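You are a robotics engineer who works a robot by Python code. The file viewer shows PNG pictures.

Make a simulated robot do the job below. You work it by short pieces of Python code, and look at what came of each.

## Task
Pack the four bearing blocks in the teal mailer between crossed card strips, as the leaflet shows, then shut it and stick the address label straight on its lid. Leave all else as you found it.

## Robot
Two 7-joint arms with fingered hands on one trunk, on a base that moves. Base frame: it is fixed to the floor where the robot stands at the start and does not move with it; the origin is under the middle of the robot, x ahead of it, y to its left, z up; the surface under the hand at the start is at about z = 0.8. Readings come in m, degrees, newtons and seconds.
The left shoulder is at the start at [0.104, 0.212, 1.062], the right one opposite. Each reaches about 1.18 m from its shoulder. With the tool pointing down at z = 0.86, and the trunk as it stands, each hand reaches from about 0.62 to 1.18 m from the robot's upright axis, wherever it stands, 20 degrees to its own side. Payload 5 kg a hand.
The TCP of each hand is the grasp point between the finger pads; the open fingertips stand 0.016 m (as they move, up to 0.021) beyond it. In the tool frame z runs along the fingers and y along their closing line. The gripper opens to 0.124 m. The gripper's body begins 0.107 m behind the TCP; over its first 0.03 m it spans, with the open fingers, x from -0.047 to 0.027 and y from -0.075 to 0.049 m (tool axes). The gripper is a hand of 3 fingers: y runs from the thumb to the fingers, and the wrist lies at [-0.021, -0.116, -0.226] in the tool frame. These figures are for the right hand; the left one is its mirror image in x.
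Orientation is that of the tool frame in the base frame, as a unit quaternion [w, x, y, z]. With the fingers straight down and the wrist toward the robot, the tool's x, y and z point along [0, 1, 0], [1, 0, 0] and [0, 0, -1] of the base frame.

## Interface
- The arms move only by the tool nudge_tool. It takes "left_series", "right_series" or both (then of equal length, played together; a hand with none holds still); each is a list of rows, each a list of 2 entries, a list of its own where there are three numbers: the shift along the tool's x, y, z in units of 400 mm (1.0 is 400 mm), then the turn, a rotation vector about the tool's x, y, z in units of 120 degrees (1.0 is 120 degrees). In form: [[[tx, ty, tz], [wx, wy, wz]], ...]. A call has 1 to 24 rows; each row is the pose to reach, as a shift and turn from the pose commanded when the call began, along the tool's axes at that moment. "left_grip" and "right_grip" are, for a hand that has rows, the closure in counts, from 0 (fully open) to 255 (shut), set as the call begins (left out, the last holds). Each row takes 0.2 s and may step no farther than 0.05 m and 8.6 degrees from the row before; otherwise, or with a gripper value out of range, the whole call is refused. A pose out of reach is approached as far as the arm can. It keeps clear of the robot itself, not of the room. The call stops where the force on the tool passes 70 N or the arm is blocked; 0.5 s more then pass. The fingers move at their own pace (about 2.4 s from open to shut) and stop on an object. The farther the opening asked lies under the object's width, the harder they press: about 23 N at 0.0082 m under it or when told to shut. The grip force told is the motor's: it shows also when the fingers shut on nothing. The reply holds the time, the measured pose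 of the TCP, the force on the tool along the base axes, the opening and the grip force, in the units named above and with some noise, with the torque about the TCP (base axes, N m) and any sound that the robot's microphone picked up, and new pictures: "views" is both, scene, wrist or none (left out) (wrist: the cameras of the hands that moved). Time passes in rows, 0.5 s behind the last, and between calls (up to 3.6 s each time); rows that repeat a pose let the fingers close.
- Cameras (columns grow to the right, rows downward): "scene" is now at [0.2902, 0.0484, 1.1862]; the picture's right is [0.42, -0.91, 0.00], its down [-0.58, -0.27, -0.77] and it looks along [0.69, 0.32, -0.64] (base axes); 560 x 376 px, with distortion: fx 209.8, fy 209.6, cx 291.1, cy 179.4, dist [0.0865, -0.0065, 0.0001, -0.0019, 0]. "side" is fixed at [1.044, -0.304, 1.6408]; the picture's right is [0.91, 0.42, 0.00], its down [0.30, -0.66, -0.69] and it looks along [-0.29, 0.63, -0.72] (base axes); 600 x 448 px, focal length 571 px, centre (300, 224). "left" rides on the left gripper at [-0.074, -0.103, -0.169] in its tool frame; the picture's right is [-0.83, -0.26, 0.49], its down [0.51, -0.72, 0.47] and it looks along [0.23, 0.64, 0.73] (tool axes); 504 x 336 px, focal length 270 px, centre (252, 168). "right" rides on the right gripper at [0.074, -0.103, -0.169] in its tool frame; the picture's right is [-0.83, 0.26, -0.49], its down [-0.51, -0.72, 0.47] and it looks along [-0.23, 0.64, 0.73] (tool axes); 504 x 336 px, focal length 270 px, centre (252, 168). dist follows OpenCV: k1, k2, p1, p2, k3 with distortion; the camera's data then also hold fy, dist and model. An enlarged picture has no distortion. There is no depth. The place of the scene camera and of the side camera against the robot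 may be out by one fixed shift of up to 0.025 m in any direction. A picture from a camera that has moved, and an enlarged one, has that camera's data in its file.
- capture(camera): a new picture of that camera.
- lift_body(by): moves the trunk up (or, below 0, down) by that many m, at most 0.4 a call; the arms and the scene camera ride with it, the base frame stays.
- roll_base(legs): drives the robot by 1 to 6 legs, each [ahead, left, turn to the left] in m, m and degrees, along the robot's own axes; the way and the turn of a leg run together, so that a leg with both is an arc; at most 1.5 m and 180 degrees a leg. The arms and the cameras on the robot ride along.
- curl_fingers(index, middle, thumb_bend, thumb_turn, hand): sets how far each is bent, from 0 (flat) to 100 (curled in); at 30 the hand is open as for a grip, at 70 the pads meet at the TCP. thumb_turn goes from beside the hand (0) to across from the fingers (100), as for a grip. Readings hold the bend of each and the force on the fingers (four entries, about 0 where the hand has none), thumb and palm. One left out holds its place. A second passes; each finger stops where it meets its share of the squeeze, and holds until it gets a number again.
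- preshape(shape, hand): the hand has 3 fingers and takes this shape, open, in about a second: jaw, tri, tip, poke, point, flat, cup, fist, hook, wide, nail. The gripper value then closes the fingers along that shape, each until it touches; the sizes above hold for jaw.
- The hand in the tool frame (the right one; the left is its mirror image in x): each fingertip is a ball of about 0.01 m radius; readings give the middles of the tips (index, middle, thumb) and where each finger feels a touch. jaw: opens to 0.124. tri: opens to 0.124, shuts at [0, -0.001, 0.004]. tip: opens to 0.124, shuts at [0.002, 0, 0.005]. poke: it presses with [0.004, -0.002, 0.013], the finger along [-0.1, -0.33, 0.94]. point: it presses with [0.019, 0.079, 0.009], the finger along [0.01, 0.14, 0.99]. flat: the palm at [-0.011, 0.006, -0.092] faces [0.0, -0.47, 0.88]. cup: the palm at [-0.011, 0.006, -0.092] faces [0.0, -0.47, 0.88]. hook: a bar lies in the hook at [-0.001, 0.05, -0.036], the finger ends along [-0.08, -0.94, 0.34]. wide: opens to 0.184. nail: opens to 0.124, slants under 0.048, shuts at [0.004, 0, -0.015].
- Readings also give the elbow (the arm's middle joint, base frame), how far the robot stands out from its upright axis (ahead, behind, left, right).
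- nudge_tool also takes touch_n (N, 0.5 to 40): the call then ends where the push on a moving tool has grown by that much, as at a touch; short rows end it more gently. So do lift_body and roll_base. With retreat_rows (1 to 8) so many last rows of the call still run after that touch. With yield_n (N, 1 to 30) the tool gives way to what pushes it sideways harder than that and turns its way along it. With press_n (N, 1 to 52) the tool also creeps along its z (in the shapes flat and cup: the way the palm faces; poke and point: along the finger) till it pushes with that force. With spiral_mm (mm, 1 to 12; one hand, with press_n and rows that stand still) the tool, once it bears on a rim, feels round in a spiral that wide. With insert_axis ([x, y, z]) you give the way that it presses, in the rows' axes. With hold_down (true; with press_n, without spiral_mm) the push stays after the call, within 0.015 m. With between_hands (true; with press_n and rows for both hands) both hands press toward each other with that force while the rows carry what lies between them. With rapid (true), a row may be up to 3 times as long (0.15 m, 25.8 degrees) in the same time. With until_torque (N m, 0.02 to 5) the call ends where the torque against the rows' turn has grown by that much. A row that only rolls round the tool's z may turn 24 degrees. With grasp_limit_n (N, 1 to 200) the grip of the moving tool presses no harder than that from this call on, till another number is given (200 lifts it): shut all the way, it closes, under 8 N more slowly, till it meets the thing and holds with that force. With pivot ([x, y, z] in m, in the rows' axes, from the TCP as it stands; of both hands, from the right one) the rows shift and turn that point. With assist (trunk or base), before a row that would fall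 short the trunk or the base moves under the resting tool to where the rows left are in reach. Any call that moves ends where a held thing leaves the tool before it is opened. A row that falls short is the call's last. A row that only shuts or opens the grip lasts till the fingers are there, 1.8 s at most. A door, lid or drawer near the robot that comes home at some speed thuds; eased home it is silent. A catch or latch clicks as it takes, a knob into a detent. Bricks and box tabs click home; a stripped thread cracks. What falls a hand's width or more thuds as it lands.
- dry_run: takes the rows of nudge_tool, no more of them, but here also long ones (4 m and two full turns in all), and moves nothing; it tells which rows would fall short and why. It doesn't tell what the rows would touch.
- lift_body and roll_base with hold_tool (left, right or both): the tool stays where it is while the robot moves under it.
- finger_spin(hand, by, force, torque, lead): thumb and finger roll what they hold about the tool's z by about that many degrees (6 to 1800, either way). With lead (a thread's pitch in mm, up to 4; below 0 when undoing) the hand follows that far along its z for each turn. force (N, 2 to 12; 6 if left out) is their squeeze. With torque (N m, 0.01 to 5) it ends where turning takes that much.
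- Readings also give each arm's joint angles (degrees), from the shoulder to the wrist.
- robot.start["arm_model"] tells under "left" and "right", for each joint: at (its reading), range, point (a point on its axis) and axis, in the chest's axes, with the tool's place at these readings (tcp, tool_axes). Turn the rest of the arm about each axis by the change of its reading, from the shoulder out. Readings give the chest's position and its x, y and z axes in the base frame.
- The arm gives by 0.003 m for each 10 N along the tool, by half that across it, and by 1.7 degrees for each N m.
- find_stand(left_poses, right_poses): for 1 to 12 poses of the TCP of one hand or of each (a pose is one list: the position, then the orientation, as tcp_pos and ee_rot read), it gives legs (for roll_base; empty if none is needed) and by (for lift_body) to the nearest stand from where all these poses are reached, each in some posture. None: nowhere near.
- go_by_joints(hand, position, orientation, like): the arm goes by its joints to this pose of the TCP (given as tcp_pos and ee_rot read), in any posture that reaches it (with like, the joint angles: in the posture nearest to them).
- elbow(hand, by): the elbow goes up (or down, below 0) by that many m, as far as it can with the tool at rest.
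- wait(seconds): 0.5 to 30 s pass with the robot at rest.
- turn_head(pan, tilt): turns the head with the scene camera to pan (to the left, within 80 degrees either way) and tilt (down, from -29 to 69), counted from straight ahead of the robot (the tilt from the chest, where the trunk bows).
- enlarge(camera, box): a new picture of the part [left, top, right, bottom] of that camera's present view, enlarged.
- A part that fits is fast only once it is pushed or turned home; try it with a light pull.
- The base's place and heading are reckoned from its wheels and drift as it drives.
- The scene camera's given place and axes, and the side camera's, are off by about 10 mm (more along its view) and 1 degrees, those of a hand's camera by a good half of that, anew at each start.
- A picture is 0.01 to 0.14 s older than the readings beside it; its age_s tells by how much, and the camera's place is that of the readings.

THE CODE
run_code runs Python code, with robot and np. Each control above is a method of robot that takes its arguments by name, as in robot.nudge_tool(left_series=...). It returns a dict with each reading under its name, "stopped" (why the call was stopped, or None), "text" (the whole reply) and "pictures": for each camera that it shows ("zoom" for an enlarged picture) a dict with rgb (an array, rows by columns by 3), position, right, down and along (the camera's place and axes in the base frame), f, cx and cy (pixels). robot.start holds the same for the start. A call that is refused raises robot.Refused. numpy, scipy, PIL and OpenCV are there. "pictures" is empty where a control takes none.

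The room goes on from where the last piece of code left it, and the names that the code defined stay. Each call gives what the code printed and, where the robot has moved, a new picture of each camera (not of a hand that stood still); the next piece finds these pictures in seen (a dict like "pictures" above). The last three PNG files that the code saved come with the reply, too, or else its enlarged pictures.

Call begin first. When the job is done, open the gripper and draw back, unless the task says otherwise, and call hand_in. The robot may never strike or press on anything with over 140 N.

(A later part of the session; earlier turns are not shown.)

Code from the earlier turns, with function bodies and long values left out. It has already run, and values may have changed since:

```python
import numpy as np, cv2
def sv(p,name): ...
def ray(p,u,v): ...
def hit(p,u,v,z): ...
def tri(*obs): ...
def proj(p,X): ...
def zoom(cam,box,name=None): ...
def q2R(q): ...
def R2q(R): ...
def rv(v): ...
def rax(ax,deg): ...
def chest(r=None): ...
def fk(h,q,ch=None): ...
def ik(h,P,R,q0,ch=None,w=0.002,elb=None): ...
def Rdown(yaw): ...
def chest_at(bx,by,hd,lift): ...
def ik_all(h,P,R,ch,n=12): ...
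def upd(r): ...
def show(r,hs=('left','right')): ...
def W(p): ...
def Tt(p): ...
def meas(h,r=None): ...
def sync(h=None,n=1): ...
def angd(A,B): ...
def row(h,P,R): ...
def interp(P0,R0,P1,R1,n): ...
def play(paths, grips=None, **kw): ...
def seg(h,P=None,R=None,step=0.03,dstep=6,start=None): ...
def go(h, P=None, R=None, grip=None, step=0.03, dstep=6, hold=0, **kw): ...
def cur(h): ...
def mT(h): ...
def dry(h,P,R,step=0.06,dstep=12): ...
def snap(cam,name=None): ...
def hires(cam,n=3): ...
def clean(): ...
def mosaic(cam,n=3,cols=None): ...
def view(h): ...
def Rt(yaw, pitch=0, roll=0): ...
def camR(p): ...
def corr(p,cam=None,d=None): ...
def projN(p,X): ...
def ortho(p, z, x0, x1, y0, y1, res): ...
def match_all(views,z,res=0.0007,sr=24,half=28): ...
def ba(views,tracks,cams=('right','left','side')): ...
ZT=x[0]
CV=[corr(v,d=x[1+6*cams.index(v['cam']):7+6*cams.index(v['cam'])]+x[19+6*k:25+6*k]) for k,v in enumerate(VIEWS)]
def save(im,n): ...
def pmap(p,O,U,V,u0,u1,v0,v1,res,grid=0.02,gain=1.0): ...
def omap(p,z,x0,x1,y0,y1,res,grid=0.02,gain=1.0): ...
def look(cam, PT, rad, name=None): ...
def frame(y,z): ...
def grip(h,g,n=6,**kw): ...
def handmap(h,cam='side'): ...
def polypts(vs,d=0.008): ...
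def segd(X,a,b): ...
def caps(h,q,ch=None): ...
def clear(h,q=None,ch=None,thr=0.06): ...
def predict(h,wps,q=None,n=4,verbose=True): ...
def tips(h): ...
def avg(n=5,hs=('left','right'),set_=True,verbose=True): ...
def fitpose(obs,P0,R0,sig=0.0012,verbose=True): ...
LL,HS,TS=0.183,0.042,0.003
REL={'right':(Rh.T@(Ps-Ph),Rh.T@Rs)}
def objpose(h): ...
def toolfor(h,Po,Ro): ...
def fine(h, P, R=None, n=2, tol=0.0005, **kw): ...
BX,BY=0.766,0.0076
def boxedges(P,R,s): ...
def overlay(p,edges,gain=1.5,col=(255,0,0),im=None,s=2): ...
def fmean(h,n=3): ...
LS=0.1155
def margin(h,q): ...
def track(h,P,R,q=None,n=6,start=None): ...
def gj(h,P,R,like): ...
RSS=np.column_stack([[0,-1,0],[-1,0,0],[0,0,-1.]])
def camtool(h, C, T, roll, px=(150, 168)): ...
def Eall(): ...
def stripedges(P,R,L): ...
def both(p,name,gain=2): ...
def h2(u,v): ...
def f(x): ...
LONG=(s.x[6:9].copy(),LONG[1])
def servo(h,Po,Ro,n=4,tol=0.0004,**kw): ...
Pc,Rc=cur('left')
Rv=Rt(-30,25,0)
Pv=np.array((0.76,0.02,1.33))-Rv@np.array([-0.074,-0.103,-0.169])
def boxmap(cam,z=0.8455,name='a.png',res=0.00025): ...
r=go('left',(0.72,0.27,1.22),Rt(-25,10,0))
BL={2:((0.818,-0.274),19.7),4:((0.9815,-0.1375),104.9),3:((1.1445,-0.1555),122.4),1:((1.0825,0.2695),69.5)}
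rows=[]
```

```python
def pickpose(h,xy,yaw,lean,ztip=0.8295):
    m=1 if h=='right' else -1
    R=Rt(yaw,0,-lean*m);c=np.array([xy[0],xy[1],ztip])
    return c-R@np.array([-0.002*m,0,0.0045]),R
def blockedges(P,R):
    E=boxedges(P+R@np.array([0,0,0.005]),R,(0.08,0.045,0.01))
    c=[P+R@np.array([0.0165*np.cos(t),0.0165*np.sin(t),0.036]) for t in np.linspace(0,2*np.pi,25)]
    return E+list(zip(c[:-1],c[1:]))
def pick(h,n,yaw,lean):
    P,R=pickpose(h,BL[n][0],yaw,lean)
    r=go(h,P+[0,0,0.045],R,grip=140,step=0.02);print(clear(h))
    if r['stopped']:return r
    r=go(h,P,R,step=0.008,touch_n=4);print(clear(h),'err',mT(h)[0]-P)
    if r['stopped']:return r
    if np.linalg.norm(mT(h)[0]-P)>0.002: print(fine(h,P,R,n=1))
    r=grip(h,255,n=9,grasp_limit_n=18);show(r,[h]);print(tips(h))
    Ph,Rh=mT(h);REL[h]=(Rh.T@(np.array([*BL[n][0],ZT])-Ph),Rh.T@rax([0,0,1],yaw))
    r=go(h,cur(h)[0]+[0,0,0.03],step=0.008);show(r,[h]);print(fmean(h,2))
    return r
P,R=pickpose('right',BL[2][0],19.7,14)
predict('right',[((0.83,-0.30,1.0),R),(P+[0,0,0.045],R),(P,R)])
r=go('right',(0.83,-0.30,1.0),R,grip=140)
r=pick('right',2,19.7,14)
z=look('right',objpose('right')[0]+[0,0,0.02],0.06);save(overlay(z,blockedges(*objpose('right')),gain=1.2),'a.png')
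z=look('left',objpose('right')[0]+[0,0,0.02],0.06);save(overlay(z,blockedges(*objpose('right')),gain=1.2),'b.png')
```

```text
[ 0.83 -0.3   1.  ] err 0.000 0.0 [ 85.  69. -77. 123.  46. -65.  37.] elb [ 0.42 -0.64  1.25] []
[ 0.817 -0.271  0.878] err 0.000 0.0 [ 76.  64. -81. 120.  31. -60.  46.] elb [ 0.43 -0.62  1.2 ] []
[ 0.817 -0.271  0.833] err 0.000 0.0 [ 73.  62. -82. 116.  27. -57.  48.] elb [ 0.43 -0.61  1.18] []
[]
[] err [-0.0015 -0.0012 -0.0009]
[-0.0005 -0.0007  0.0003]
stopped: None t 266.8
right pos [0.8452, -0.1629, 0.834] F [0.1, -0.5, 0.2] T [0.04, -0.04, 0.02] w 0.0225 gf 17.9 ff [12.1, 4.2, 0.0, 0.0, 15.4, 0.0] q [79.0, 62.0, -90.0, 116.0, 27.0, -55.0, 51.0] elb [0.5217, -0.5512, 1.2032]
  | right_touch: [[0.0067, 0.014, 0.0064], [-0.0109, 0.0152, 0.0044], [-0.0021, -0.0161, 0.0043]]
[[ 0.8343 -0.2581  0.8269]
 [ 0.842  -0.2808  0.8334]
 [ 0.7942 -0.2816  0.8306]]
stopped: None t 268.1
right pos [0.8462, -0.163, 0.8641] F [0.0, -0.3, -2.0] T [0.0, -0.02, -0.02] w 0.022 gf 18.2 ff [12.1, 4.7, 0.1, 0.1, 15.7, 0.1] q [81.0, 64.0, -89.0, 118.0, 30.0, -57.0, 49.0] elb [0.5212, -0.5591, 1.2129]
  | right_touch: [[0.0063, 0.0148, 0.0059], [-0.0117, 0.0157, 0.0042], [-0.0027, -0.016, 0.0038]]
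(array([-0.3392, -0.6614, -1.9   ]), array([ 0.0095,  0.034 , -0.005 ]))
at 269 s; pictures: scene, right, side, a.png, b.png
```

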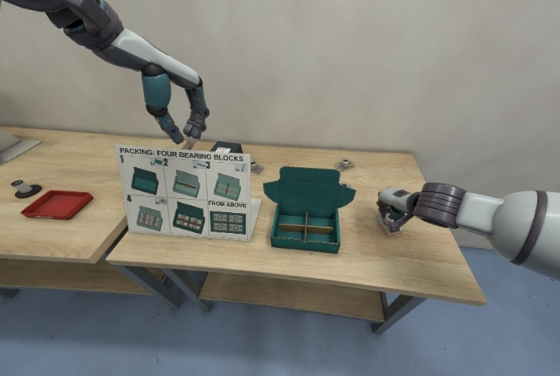

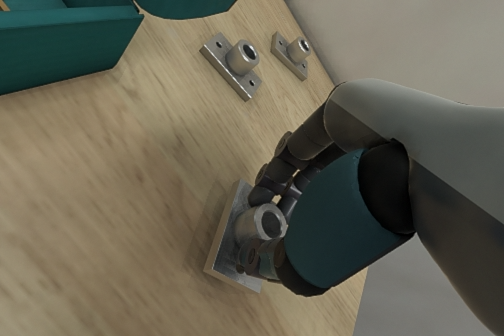

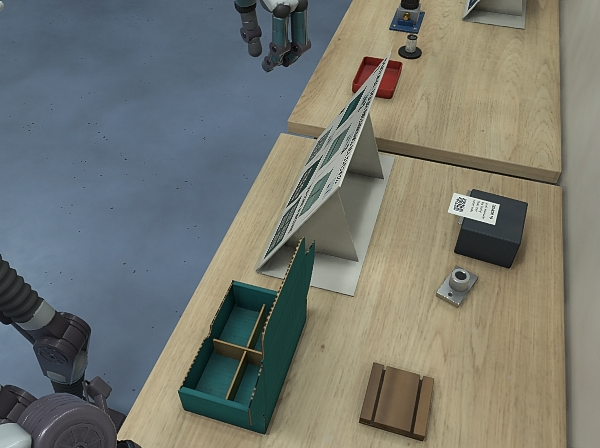

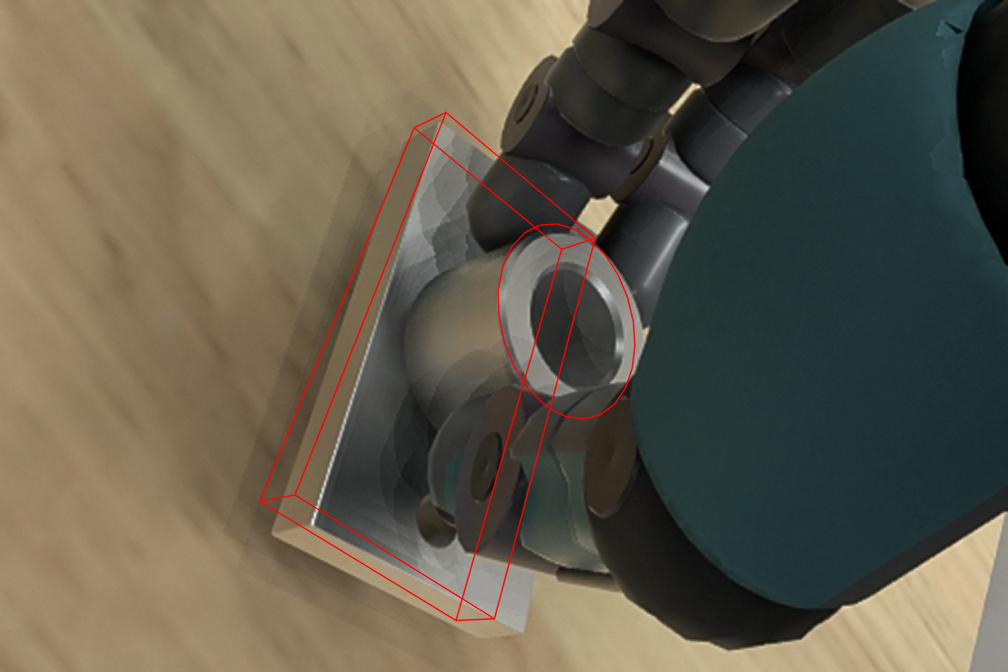

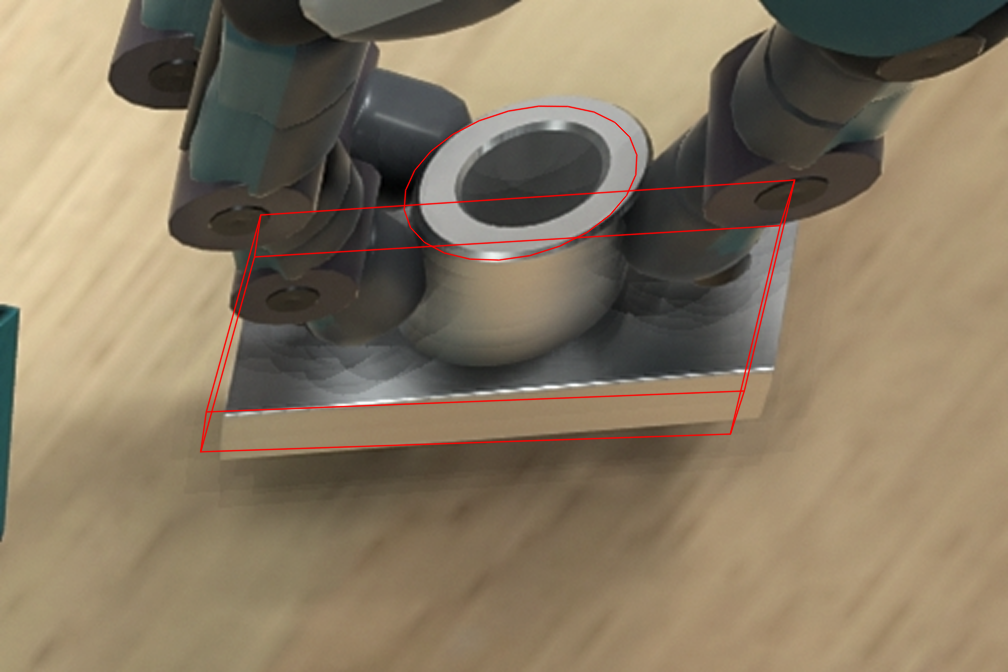

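```python
zr=look('right',objpose('right')[0]+[0,0,0.02],0.06);zl=look('left',objpose('right')[0]+[0,0,0.02],0.06)
obs=[(zr,(-0.04,0.0225,0),h2(272,534)),(zr,(-0.04,0.0225,0.01),h2(312,527)),(zr,(0.04,0.0225,0.01),h2(442,119)),(zr,(-0.04,-0.0225,0.01),h2(525,630)),
(zl,(0.04,0.0225,0.01),h2(225,415)),(zl,(0.04,0.0225,0),h2(220,459)),(zl,(-0.04,0.0225,0.01),h2(773,368)),(zl,(-0.04,0.0225,0),h2(760,415)),(zl,(0,0,0.036),h2(535,173)),(zr,(0,0,0.036),h2(574,323))]
def setrel(h,obs):
    Ps,Rs=fitpose(obs,*objpose(h));Ph,Rh=mT(h);REL[h]=(Rh.T@(Ps-Ph),Rh.T@Rs)
setrel('right',obs)
RB=rax([0,0,1],90)
CX,CY=0.7668,0.0063
cell={'BR':(CX+0.030,CY-0.0475),'BL':(CX+0.029,CY+0.0475),'FR':(CX-0.0285,CY-0.0475),'FL':(CX-0.0295,CY+0.0475)}
def over(h,k,z,dx=0,Rb=None): return toolfor(h,(cell[k][0]+dx,cell[k][1],z),RB if Rb is None else Rb)
w=[toolfor('right',(0.76,-0.22,0.93),RB),over('right','BR',0.92,-0.02),over('right','BR',0.87),over('right','BR',0.804)]
predict('right',w)
```

```text
P [ 0.8172 -0.2751  0.8348] rot deg [-2.58 -0.89  3.77] +- [0.6  0.49 0.36] cam off ['left', 'right'] [-0.   0.6  0.   0.  -0.6 -0. ] res [ 1.9 -0.5 -1.3 -0.2 -1.3 -0.7 -1.   0.3  0.2  1.   0.  -2.   0.5  1.2 -0.  -1.7 -0.6  1.3  1.5  0.9]
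[ 0.759 -0.218  0.959] err 0.000 0.0 [ 91.  69. -89. 118.  97. -46. -49.] elb [ 0.42 -0.64  1.27] []
[ 0.776 -0.039  0.949] err 0.000 0.0 [ 92.  49. -90. 116.  79. -46. -23.] elb [ 0.55 -0.55  1.23] [(0.031, 'palm', 'lid'), (0.053, 'thumb', 'lid')]
[ 0.796 -0.039  0.899] err 0.000 0.0 [ 89.  47. -92. 111.  78. -42. -27.] elb [ 0.56 -0.53  1.21] [(0.011, 'palm', 'lid'), (0.027, 'wrist', 'lid'), (0.033, 'thumb', 'lid')]
[ 0.796 -0.039  0.833] err 0.000 0.0 [ 85.  45. -94. 107.  75. -38. -29.] elb [ 0.56 -0.52  1.18] [(0.01, 'palm', 'lid'), (0.019, 'wrist', 'lid'), (0.033, 'thumb', 'lid'), (0.04, 'fore2', 'lid')]
at 269 s; pictures: 433_zoom.png, 435_zoom.png
```

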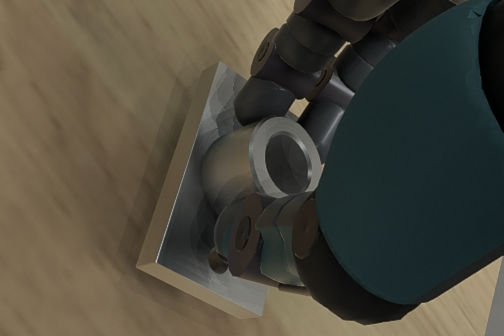

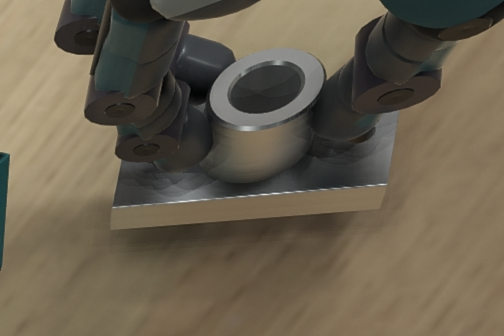

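```python
r=go('right',cur('right')[0]+[-0.01,0,0.07],step=0.02)
r=go('right',*w[0],step=0.02);r=go('right',*w[1],step=0.02)
r=go('right',*w[2],step=0.012,touch_n=4)
r=go('right',*over('right','BR',0.851),step=0.008,touch_n=3);show(r,['right']);print(objpose('right')[0]-[*cell['BR'],0])
CROSS=stripedges(np.array([CX,CY,0.8245]),rax([0,0,1],1.1),LL)+stripedges(np.array([CX,CY,0.8245]),rax([0,0,1],-0.6)@RSS,LS)
def chk(h,cams=('right','left','side'),rad=0.06):
    out=[]
    for c_,n in zip(cams,'abc'):
        z=look(c_,objpose(h)[0]+[0,0,0.015],rad);out.append(z)
        im=overlay(z,blockedges(*objpose(h)),gain=1.6,s=1.5);save(im,n+'.png')
    return out
zs=chk('right')
```

```text
stopped: None t 279.4
right pos [0.7915, 0.063, 0.8814] F [1.2, 0.4, -1.7] T [0.0, 0.0, -0.01] w 0.0214 gf 17.9 ff [13.2, 4.1, 0.1, 0.0, 16.3, 0.0] q [90.0, 47.0, -95.0, 110.0, 79.0, -39.0, -28.0] elb [0.6248, -0.4558, 1.2111]
  | right_touch: [[0.0073, 0.0147, 0.0058], [-0.0111, 0.0152, 0.0038], [-0.0009, -0.0155, 0.0042]]
[-0.0028 -0.0013  0.852 ]
at 279 s; pictures: scene, right, side, a.png, b.png, c.png
```

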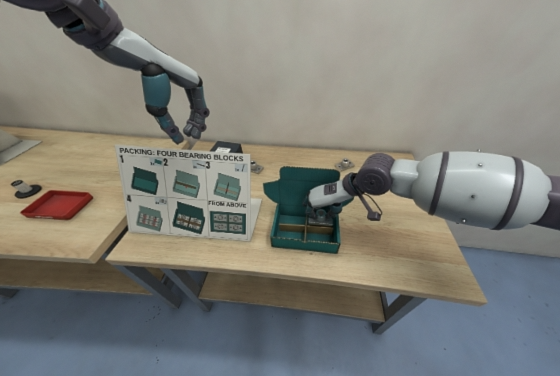

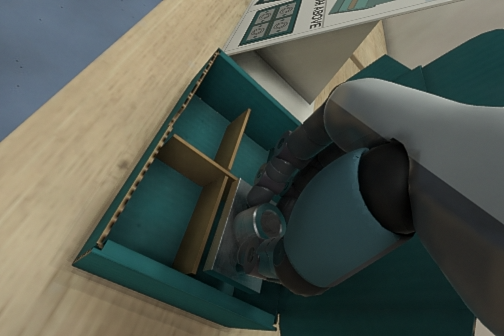

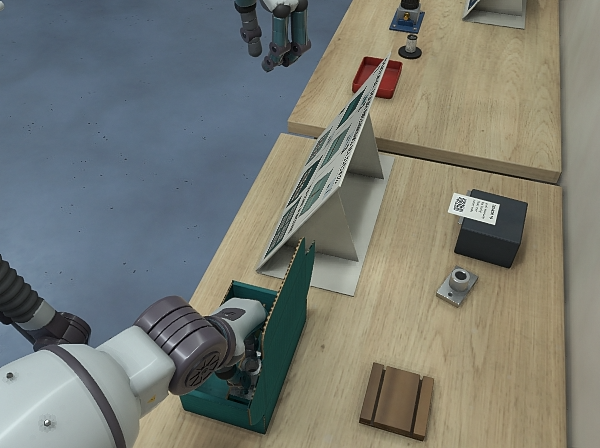

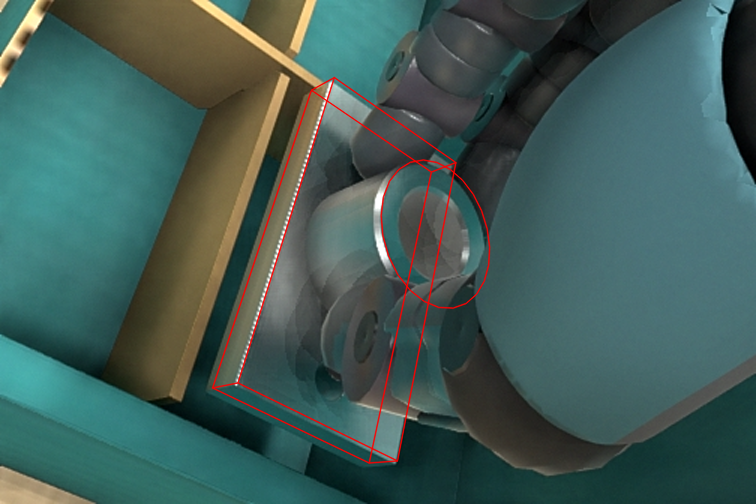

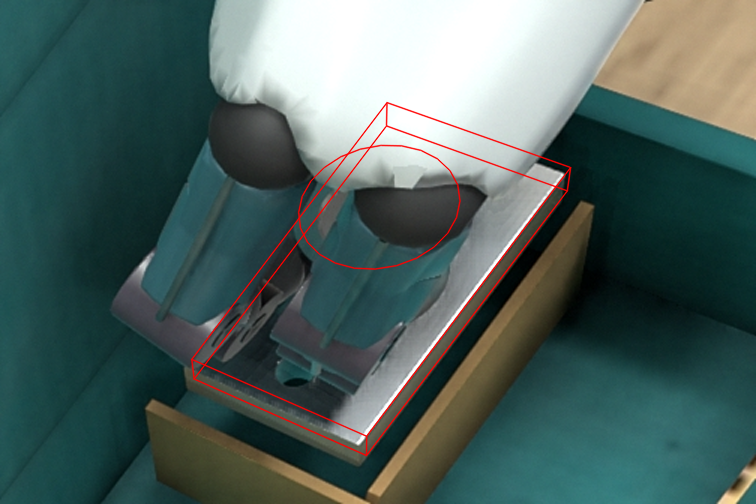

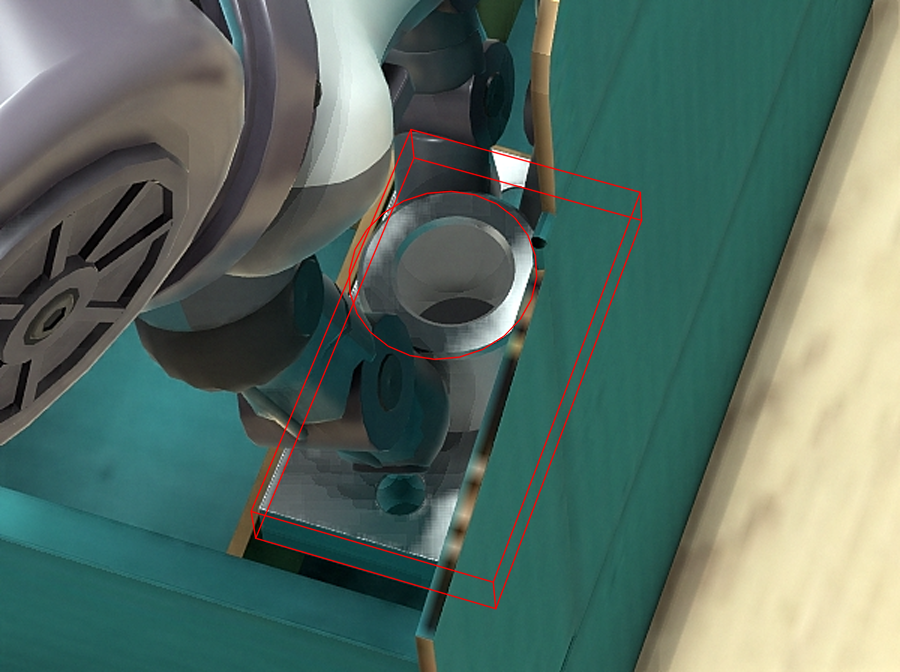

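```python
def goobj(h,Po,Ro,k=1.0,**kw):
    P,R=toolfor(h,Po,Ro);Ph,Rh=mT(h);Pc,Rc=cur(h)
    return go(h,P+k*(Pc-Ph),R,**kw)
r=goobj('right',(*cell['BR'],0.849),RB,k=0.7,step=0.003,hold=1);print(objpose('right')[0]-[*cell['BR'],0])
r=go('right',cur('right')[0]+[0,0,-0.028],step=0.005,touch_n=2.5);print(objpose('right')[0]-[*cell['BR'],0])
if not r['stopped']:
    r=go('right',cur('right')[0]+[0,0,-0.021],step=0.002,touch_n=2.5)
show(r,['right']);print(objpose('right')[0]-[*cell['BR'],0],fmean('right',2))
zs=chk('right')
```

```text
[-0.0003 -0.0009  0.8474]
[-0.0021 -0.0014  0.8214]
STOP stopped in row 10 (right hand): the force on the tool changed by as much as was asked; the commanded pose now lies on the row's line, as far along as the tool got
stopped: stopped in row 10 (right hand): the force on the tool changed by as much as was asked; the commanded pose now lies on the row's line, as far along as the tool got t 284.2
right pos [0.7929, 0.063, 0.8364] F [-0.8, 0.5, 0.0] T [0.03, 0.0, 0.0] w 0.0209 gf 18.2 ff [13.8, 5.2, 0.1, 0.0, 17.0, 0.0] q [87.0, 46.0, -96.0, 107.0, 77.0, -36.0, -30.0] elb [0.6223, -0.4459, 1.1945]
  | right_touch: [[0.0062, 0.0157, 0.0056], [-0.0103, 0.0147, 0.0043], [-0.001, -0.0159, 0.0037]]
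[-0.0014 -0.0015  0.807 ] (array([ 0. ,  0. , -0.7]), array([ 0.0194,  0.0327, -0.02  ]))
at 285 s; pictures: scene, right, side, a.png, b.png, c.png
```

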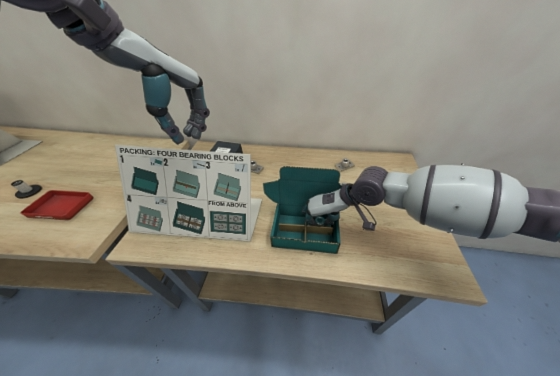

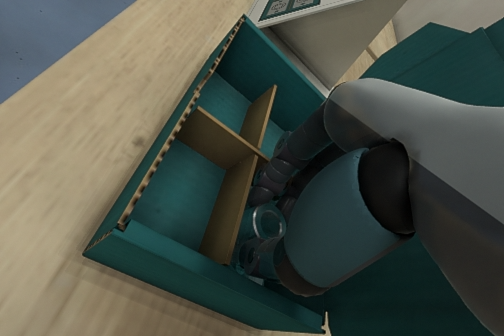

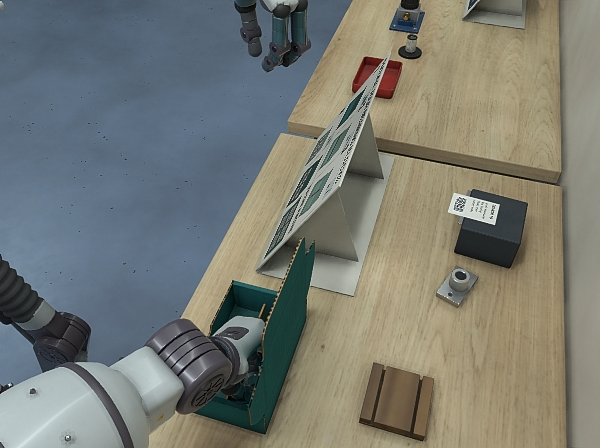

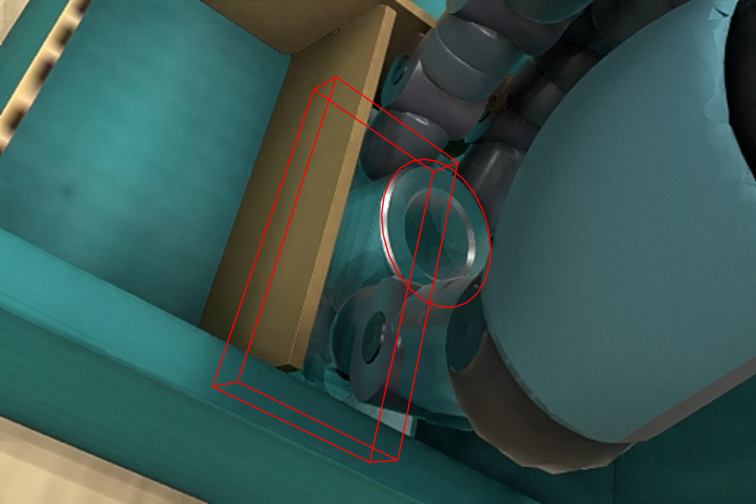

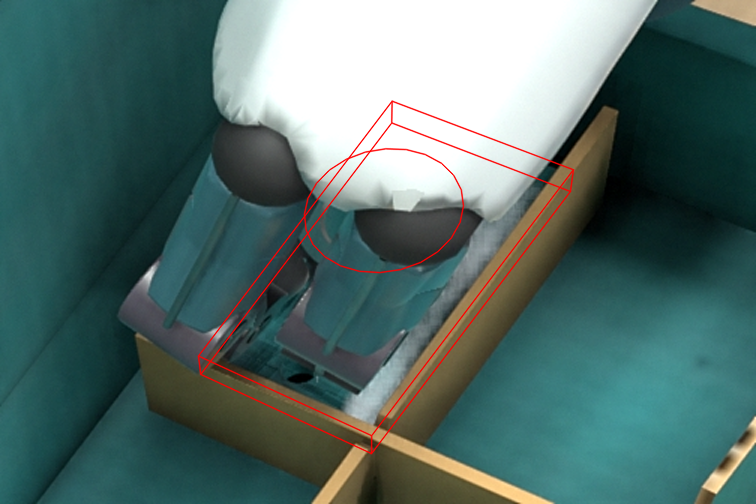

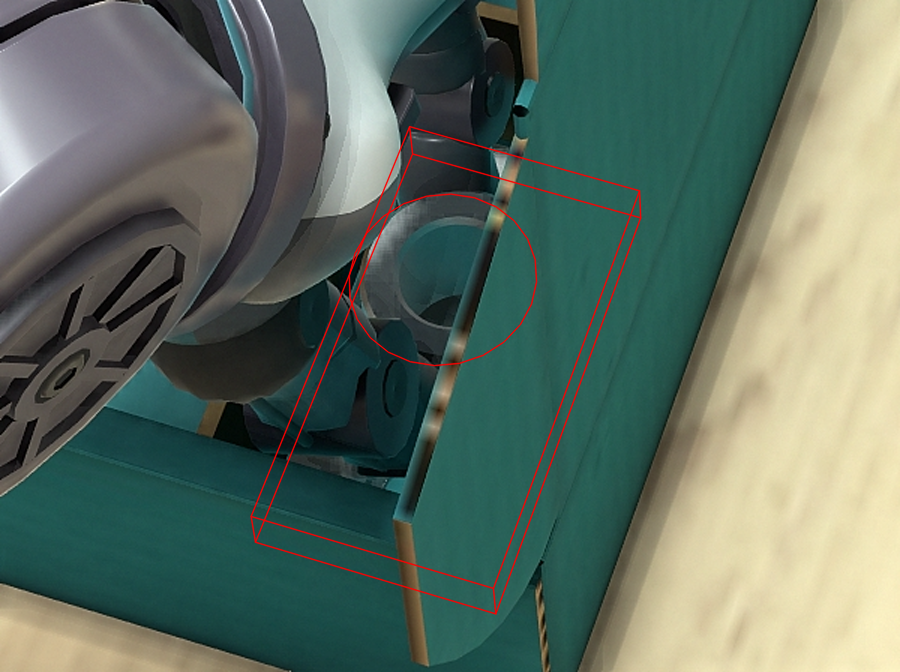

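```python
def release(h,g=180):
    r=grip(h,g,n=6);show(r,[h]);print(r[h+'_fingertips'])
    Pc,Rc=cur(h)
    r=go(h,Pc+[0,0,0.03],step=0.005);print(r[h+'_force'],r[h+'_finger forces'])
    r=go(h,Pc+[-0.02,0,0.10],step=0.015)
    return r
r=release('right')
r=go('right',(0.74,-0.2,1.0),step=0.025)
p=boxmap('left',0.8455,'a.png');sv(p,'b.png')
```

```text
stopped: None t 287.6
right pos [0.7928, 0.0633, 0.8359] F [0.1, 0.4, -0.6] T [-0.01, 0.01, 0.03] w 0.0367 gf 0.1 ff [0.0, 0.0, 0.1, 0.0, 0.3, 0.0] q [87.0, 46.0, -96.0, 107.0, 77.0, -36.0, -30.0] elb [0.6223, -0.4459, 1.1945]
  | right_touch: [-, -, [0.0011, -0.0552, -0.0277]]
[[0.0093, 0.028, 0.0049], [-0.0149, 0.0286, 0.0051], [-0.0001, -0.029, 0.0039]]
[-0.8, 0.1, 0.3] [0.0, 0.0, 0.0, 0.1, 0.0, 0.1]
at 293 s; pictures: scene, right, side, a.png, b.png
```

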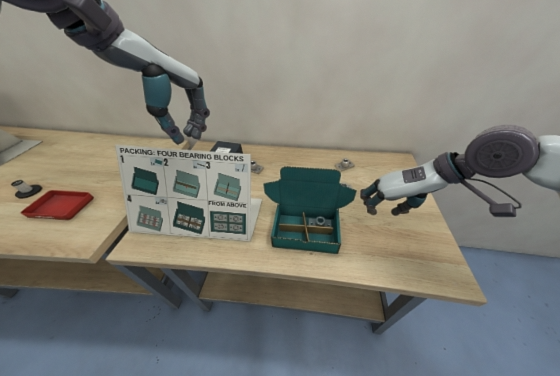

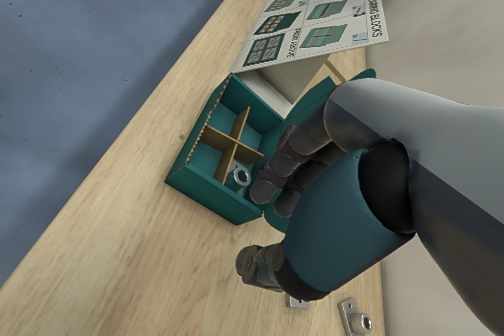

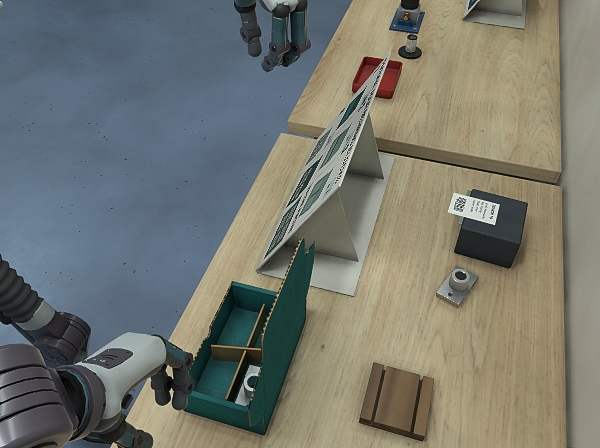

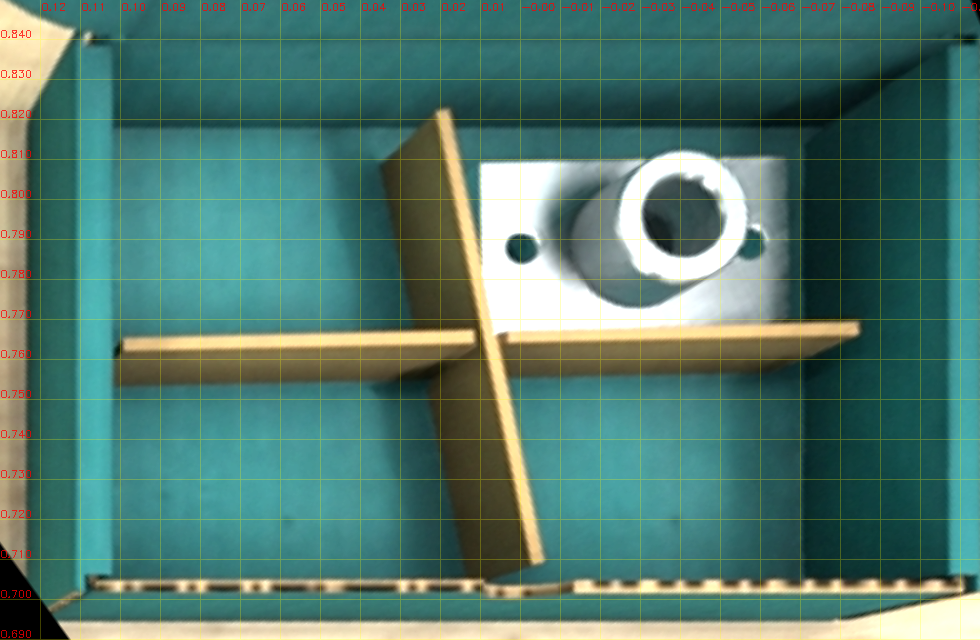

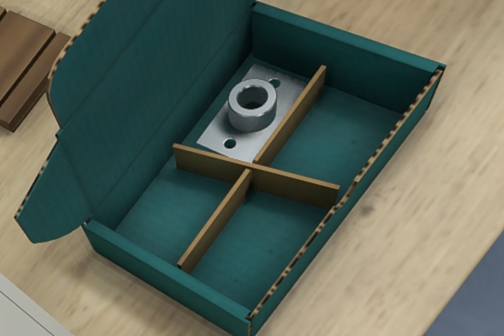

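```python
RELS=REL['left']
r=go('right',(0.76,-0.27,1.05),Rt(75,0,0),step=0.025)
P,R=toolfor('left',(CX+0.0005,BY-0.0003,0.8275),RSS);print(P)
predict('left',[(P+[0,0.03,0.25],R),(P+[0,0,0.05],R),(P,R)])
r=go('left',P+[-0.01,0.03,0.25],R,grip=185);r=go('left',P+[0,-0.003,0.04],R,step=0.025)
r=go('left',P+[0,-0.003,0],R,step=0.006,touch_n=3);print(tips('left'))
for g in(205,220,235):r=grip('left',g,n=3)
r=go('left',P+(cur('left')[0]-mT('left')[0])*0.7,R,step=0.002);r=grip('left',255,n=5,grasp_limit_n=5);show(r,['left']);print(tips('left'),objpose('left'))
za=look('right',(BX,BY,0.84),0.1);save(omap(za,0.8455,0.69,0.85,-0.115,0.13,0.00025,grid=0.01,gain=1.8),'a.png')
za=look('side',(BX,BY,0.84),0.1);save(omap(za,0.8455,0.69,0.85,-0.115,0.13,0.00025,grid=0.01,gain=1.8),'b.png')
```

```text
[0.7317 0.0058 0.8441]
[0.732 0.036 1.094] err 0.000 0.0 [ 88.  49. -67. 120.  95. -62. -20.] elb [0.54 0.56 1.22] []
[0.732 0.006 0.894] err 0.000 0.0 [ 74.  45. -76. 113.  81. -50. -26.] elb [0.52 0.53 1.13] [(0.045, 'wrist', 'lid'), (0.053, 'palm', 'lid'), (0.06, 'fore2', 'lid')]
[0.732 0.006 0.844] err 0.000 0.0 [ 71.  44. -77. 110.  80. -47. -30.] elb [0.52 0.52 1.11] [(0.044, 'wrist', 'lid'), (0.047, 'fore2', 'lid'), (0.053, 'palm', 'lid'), (0.056, 'fore2', 'leaf')]
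[[ 0.7235 -0.0236  0.8422]
 [ 0.7481 -0.0224  0.8424]
 [ 0.7278  0.0307  0.8384]]
stopped: None t 307.3
left pos [0.724, 0.1031, 0.8446] F [0.4, 0.0, 0.1] T [0.01, 0.01, -0.01] w 0.0 gf 5.0 ff [2.9, 1.7, 0.1, 0.0, 4.7, 0.1] q [72.0, 44.0, -78.0, 110.0, 80.0, -47.0, -29.0] elb [0.4494, 0.5832, 1.1127]
  | left_touch: [[-0.0088, 0.0005, 0.005], [0.0163, 0.0007, 0.0035], [0.0005, -0.0031, 0.0038]]
[[ 0.7232 -0.0012  0.8403]
 [ 0.7475  0.001   0.8401]
 [ 0.731   0.0184  0.8393]] (array([0.7669, 0.0093, 0.8281]), array([[-0.0019, -1.    ,  0.0028],
       [-1.    ,  0.0019,  0.0088],
       [-0.0088, -0.0028, -1.    ]]))
at 307 s; pictures: scene, right, left, side, a.png, b.png
```

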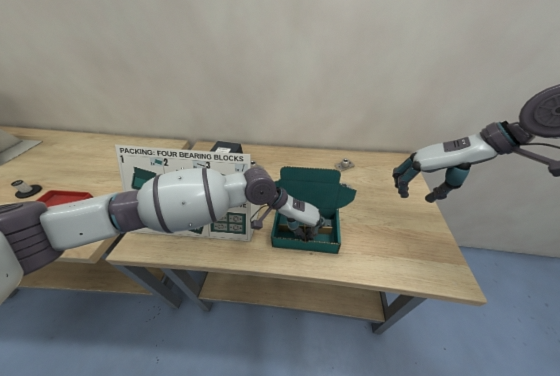

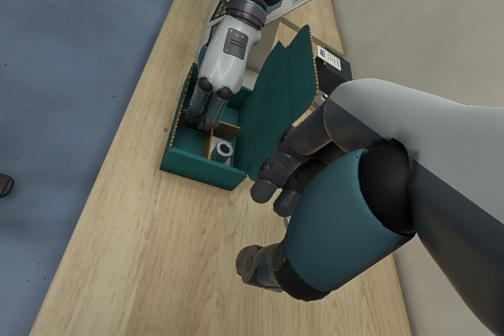

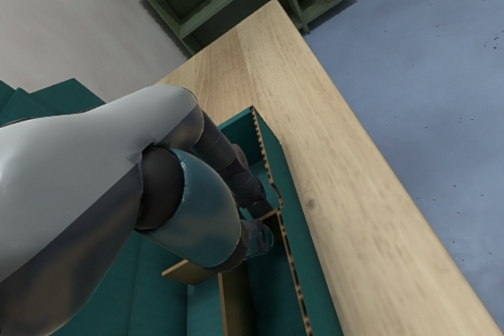

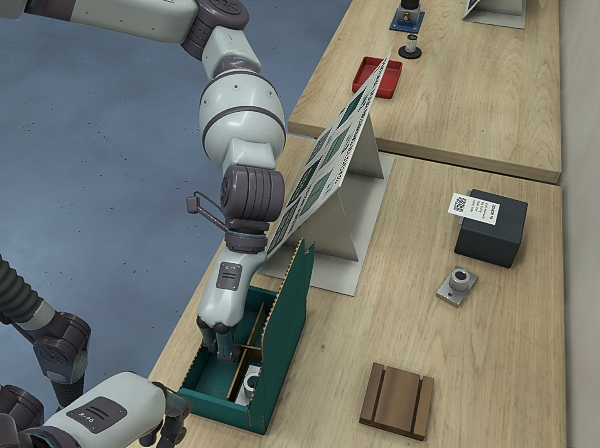

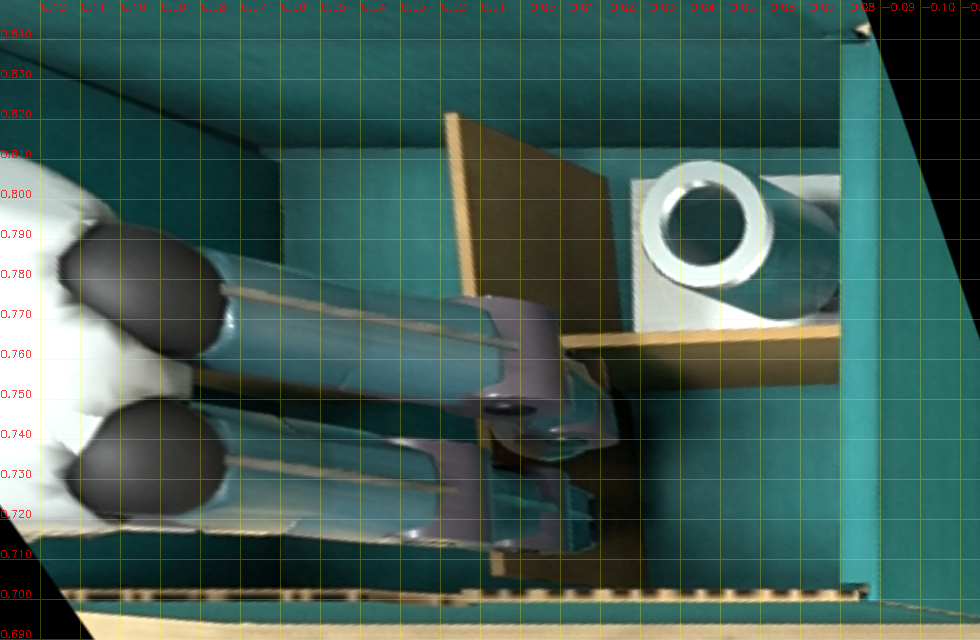

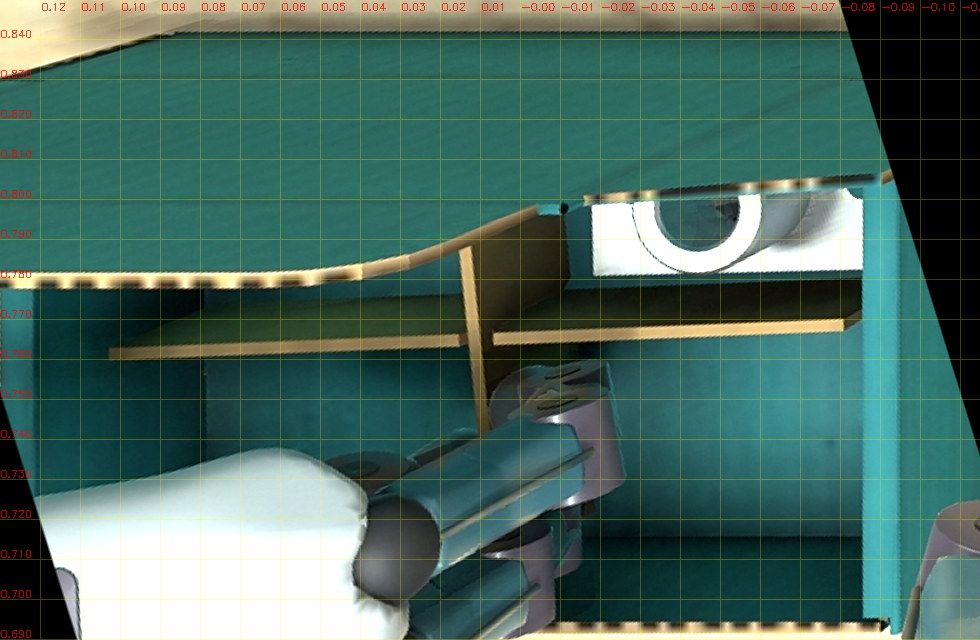

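```python
def turnabout(h,C,deg,shift,**kw):
    Pc,Rc=cur(h);Rz=rax([0,0,1],deg);C=np.array(C,float)
    return go(h,C+Rz@(Pc-C)+np.array(shift),Rz@Rc,step=0.002,dstep=1.5,hold=1,**kw)
r=turnabout('left',(0.765,0.0112,0.84),-6.5,(0.0025,-0.0035,0));show(r,['left'])
def maps2():
    za=look('right',(BX,BY,0.84),0.11);zb=look('side',(BX,BY,0.84),0.11)
    save(np.vstack([omap(z,0.8455,0.69,0.85,-0.115,0.13,0.0003,grid=0.01,gain=1.8) for z in(za,zb)]),'a.png')
maps2()
```

```text
stopped: None t 308.6
left pos [0.7267, 0.1021, 0.844] F [0.6, 0.1, -0.1] T [-0.04, -0.02, 0.01] w 0.0 gf 4.7 ff [2.9, 1.9, 0.0, 0.0, 4.7, 0.1] q [72.0, 43.0, -78.0, 107.0, 87.0, -50.0, -40.0] elb [0.4542, 0.5795, 1.1098]
  | left_touch: [[-0.0092, 0.0002, 0.0053], [0.0168, -0.0002, 0.0037], [0.0007, -0.0034, 0.0039]]
at 309 s; pictures: scene, left, side, a.png
```

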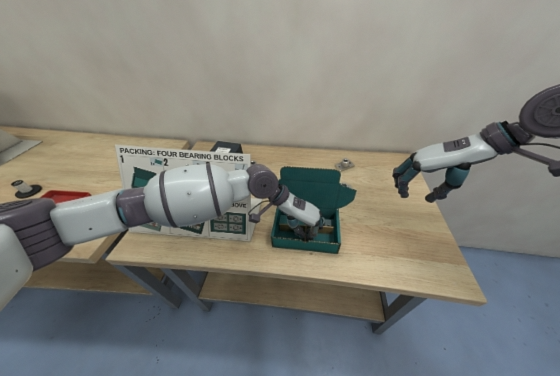

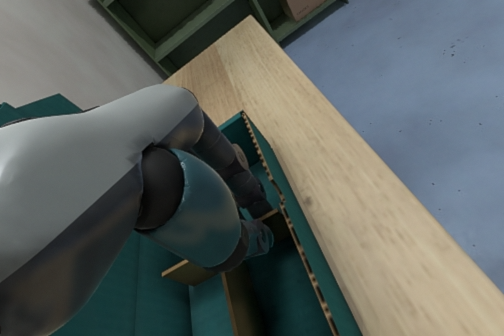

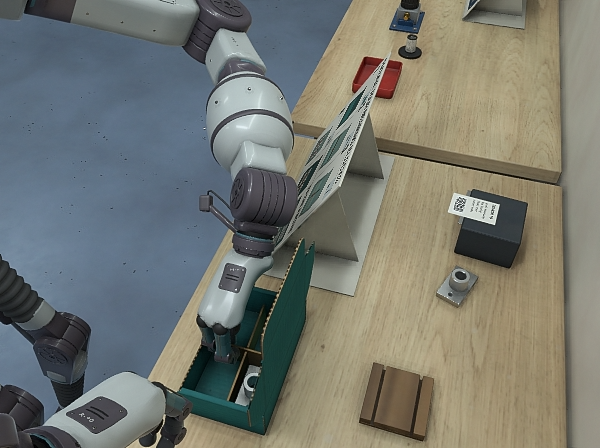

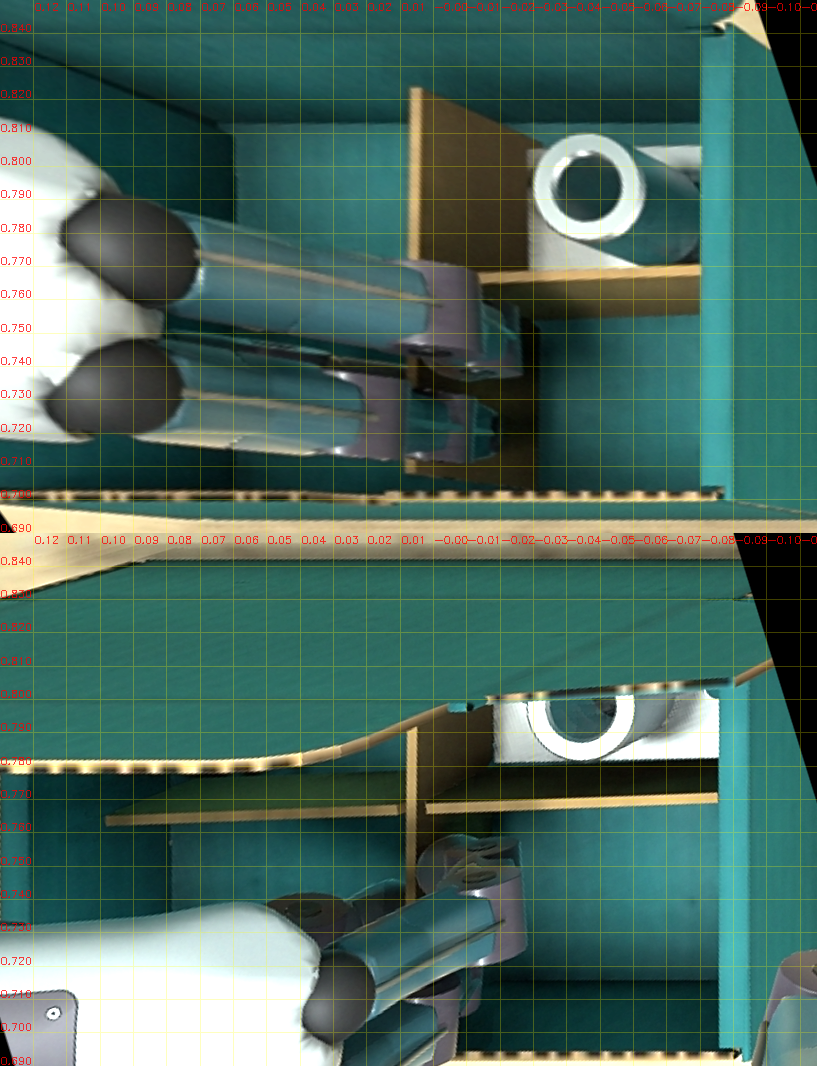

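```python
r=grip('left',226,n=6)
Pc,Rc=cur('left');r=go('left',Pc+[0,0,0.04],step=0.006);r=go('left',Pc+[-0.01,0.02,0.2],step=0.025)
r=go('left',(0.72,0.25,1.2),Rt(-25,15,0));show(r,['left'])
upd(robot.preshape(shape='tip',hand='right'))
def pickpose(h,xy,yaw,lean,ztip=0.832):
    m=1 if h=='right' else -1
    R=Rt(yaw,0,-lean*m);c=np.array([xy[0],xy[1],ztip])
    return c-R@np.array([0.0005*m,-0.001,0.0045]),R
P,R=pickpose('right',BL[4][0],104.9,14)
predict('right',[((0.85,-0.3,1.05),R),((0.98,-0.2,1.0),R),(P+[0,0,0.045],R),(P,R)])
P,R=pickpose('right',BL[4][0],104.9,10)
predict('right',[((0.85,-0.3,1.05),R),((0.98,-0.2,1.0),R),(P+[0,0,0.045],R),(P,R)])
p=boxmap('left',0.8455,'a.png')
```

```text
stopped: None t 317.4
left pos [0.6812, 0.3411, 1.2019] F [-0.3, 0.7, 0.2] T [-0.03, -0.02, 0.03] w 0.0126 gf 0.1 ff [0.0, 0.0, 0.0, 0.0, 0.1, 0.0] q [103.0, 66.0, -67.0, 126.0, 87.0, -88.0, 33.0] elb [0.3539, 0.6909, 1.3214]
[ 0.85 -0.3   1.05] err 0.000 0.0 [ 98.  65. -83.  97. 120. -67. -85.] elb [ 0.46 -0.63  1.29] []
[ 0.98 -0.2   1.  ] err 0.000 0.0 [ 97.  45. -84.  76. 118. -66. -87.] elb [ 0.58 -0.52  1.26] []
[ 0.981 -0.137  0.881] err 0.000 0.0 [ 90.  38. -87.  72. 115. -58. -89.] elb [ 0.6  -0.47  1.2 ] []
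[ 0.981 -0.137  0.836] err 0.000 0.0 [ 87.  36. -87.  68. 115. -56. -93.] elb [ 0.6  -0.46  1.18] []
[ 0.85 -0.3   1.05] err 0.000 0.0 [ 99.  63. -84.  95. 120. -71. -83.] elb [ 0.47 -0.62  1.29] []
[ 0.98 -0.2   1.  ] err 0.000 0.0 [ 98.  43. -85.  73. 119. -70. -86.] elb [ 0.59 -0.51  1.26] []
[ 0.981 -0.137  0.882] err 0.000 0.0 [ 90.  36. -87.  68. 116. -62. -88.] elb [ 0.61 -0.46  1.2 ] []
[ 0.981 -0.137  0.837] err 0.000 0.0 [ 87.  34. -87.  65. 116. -60. -91.] elb [ 0.61 -0.45  1.18] []
at 320 s; pictures: scene, right, left, side, a.png
```

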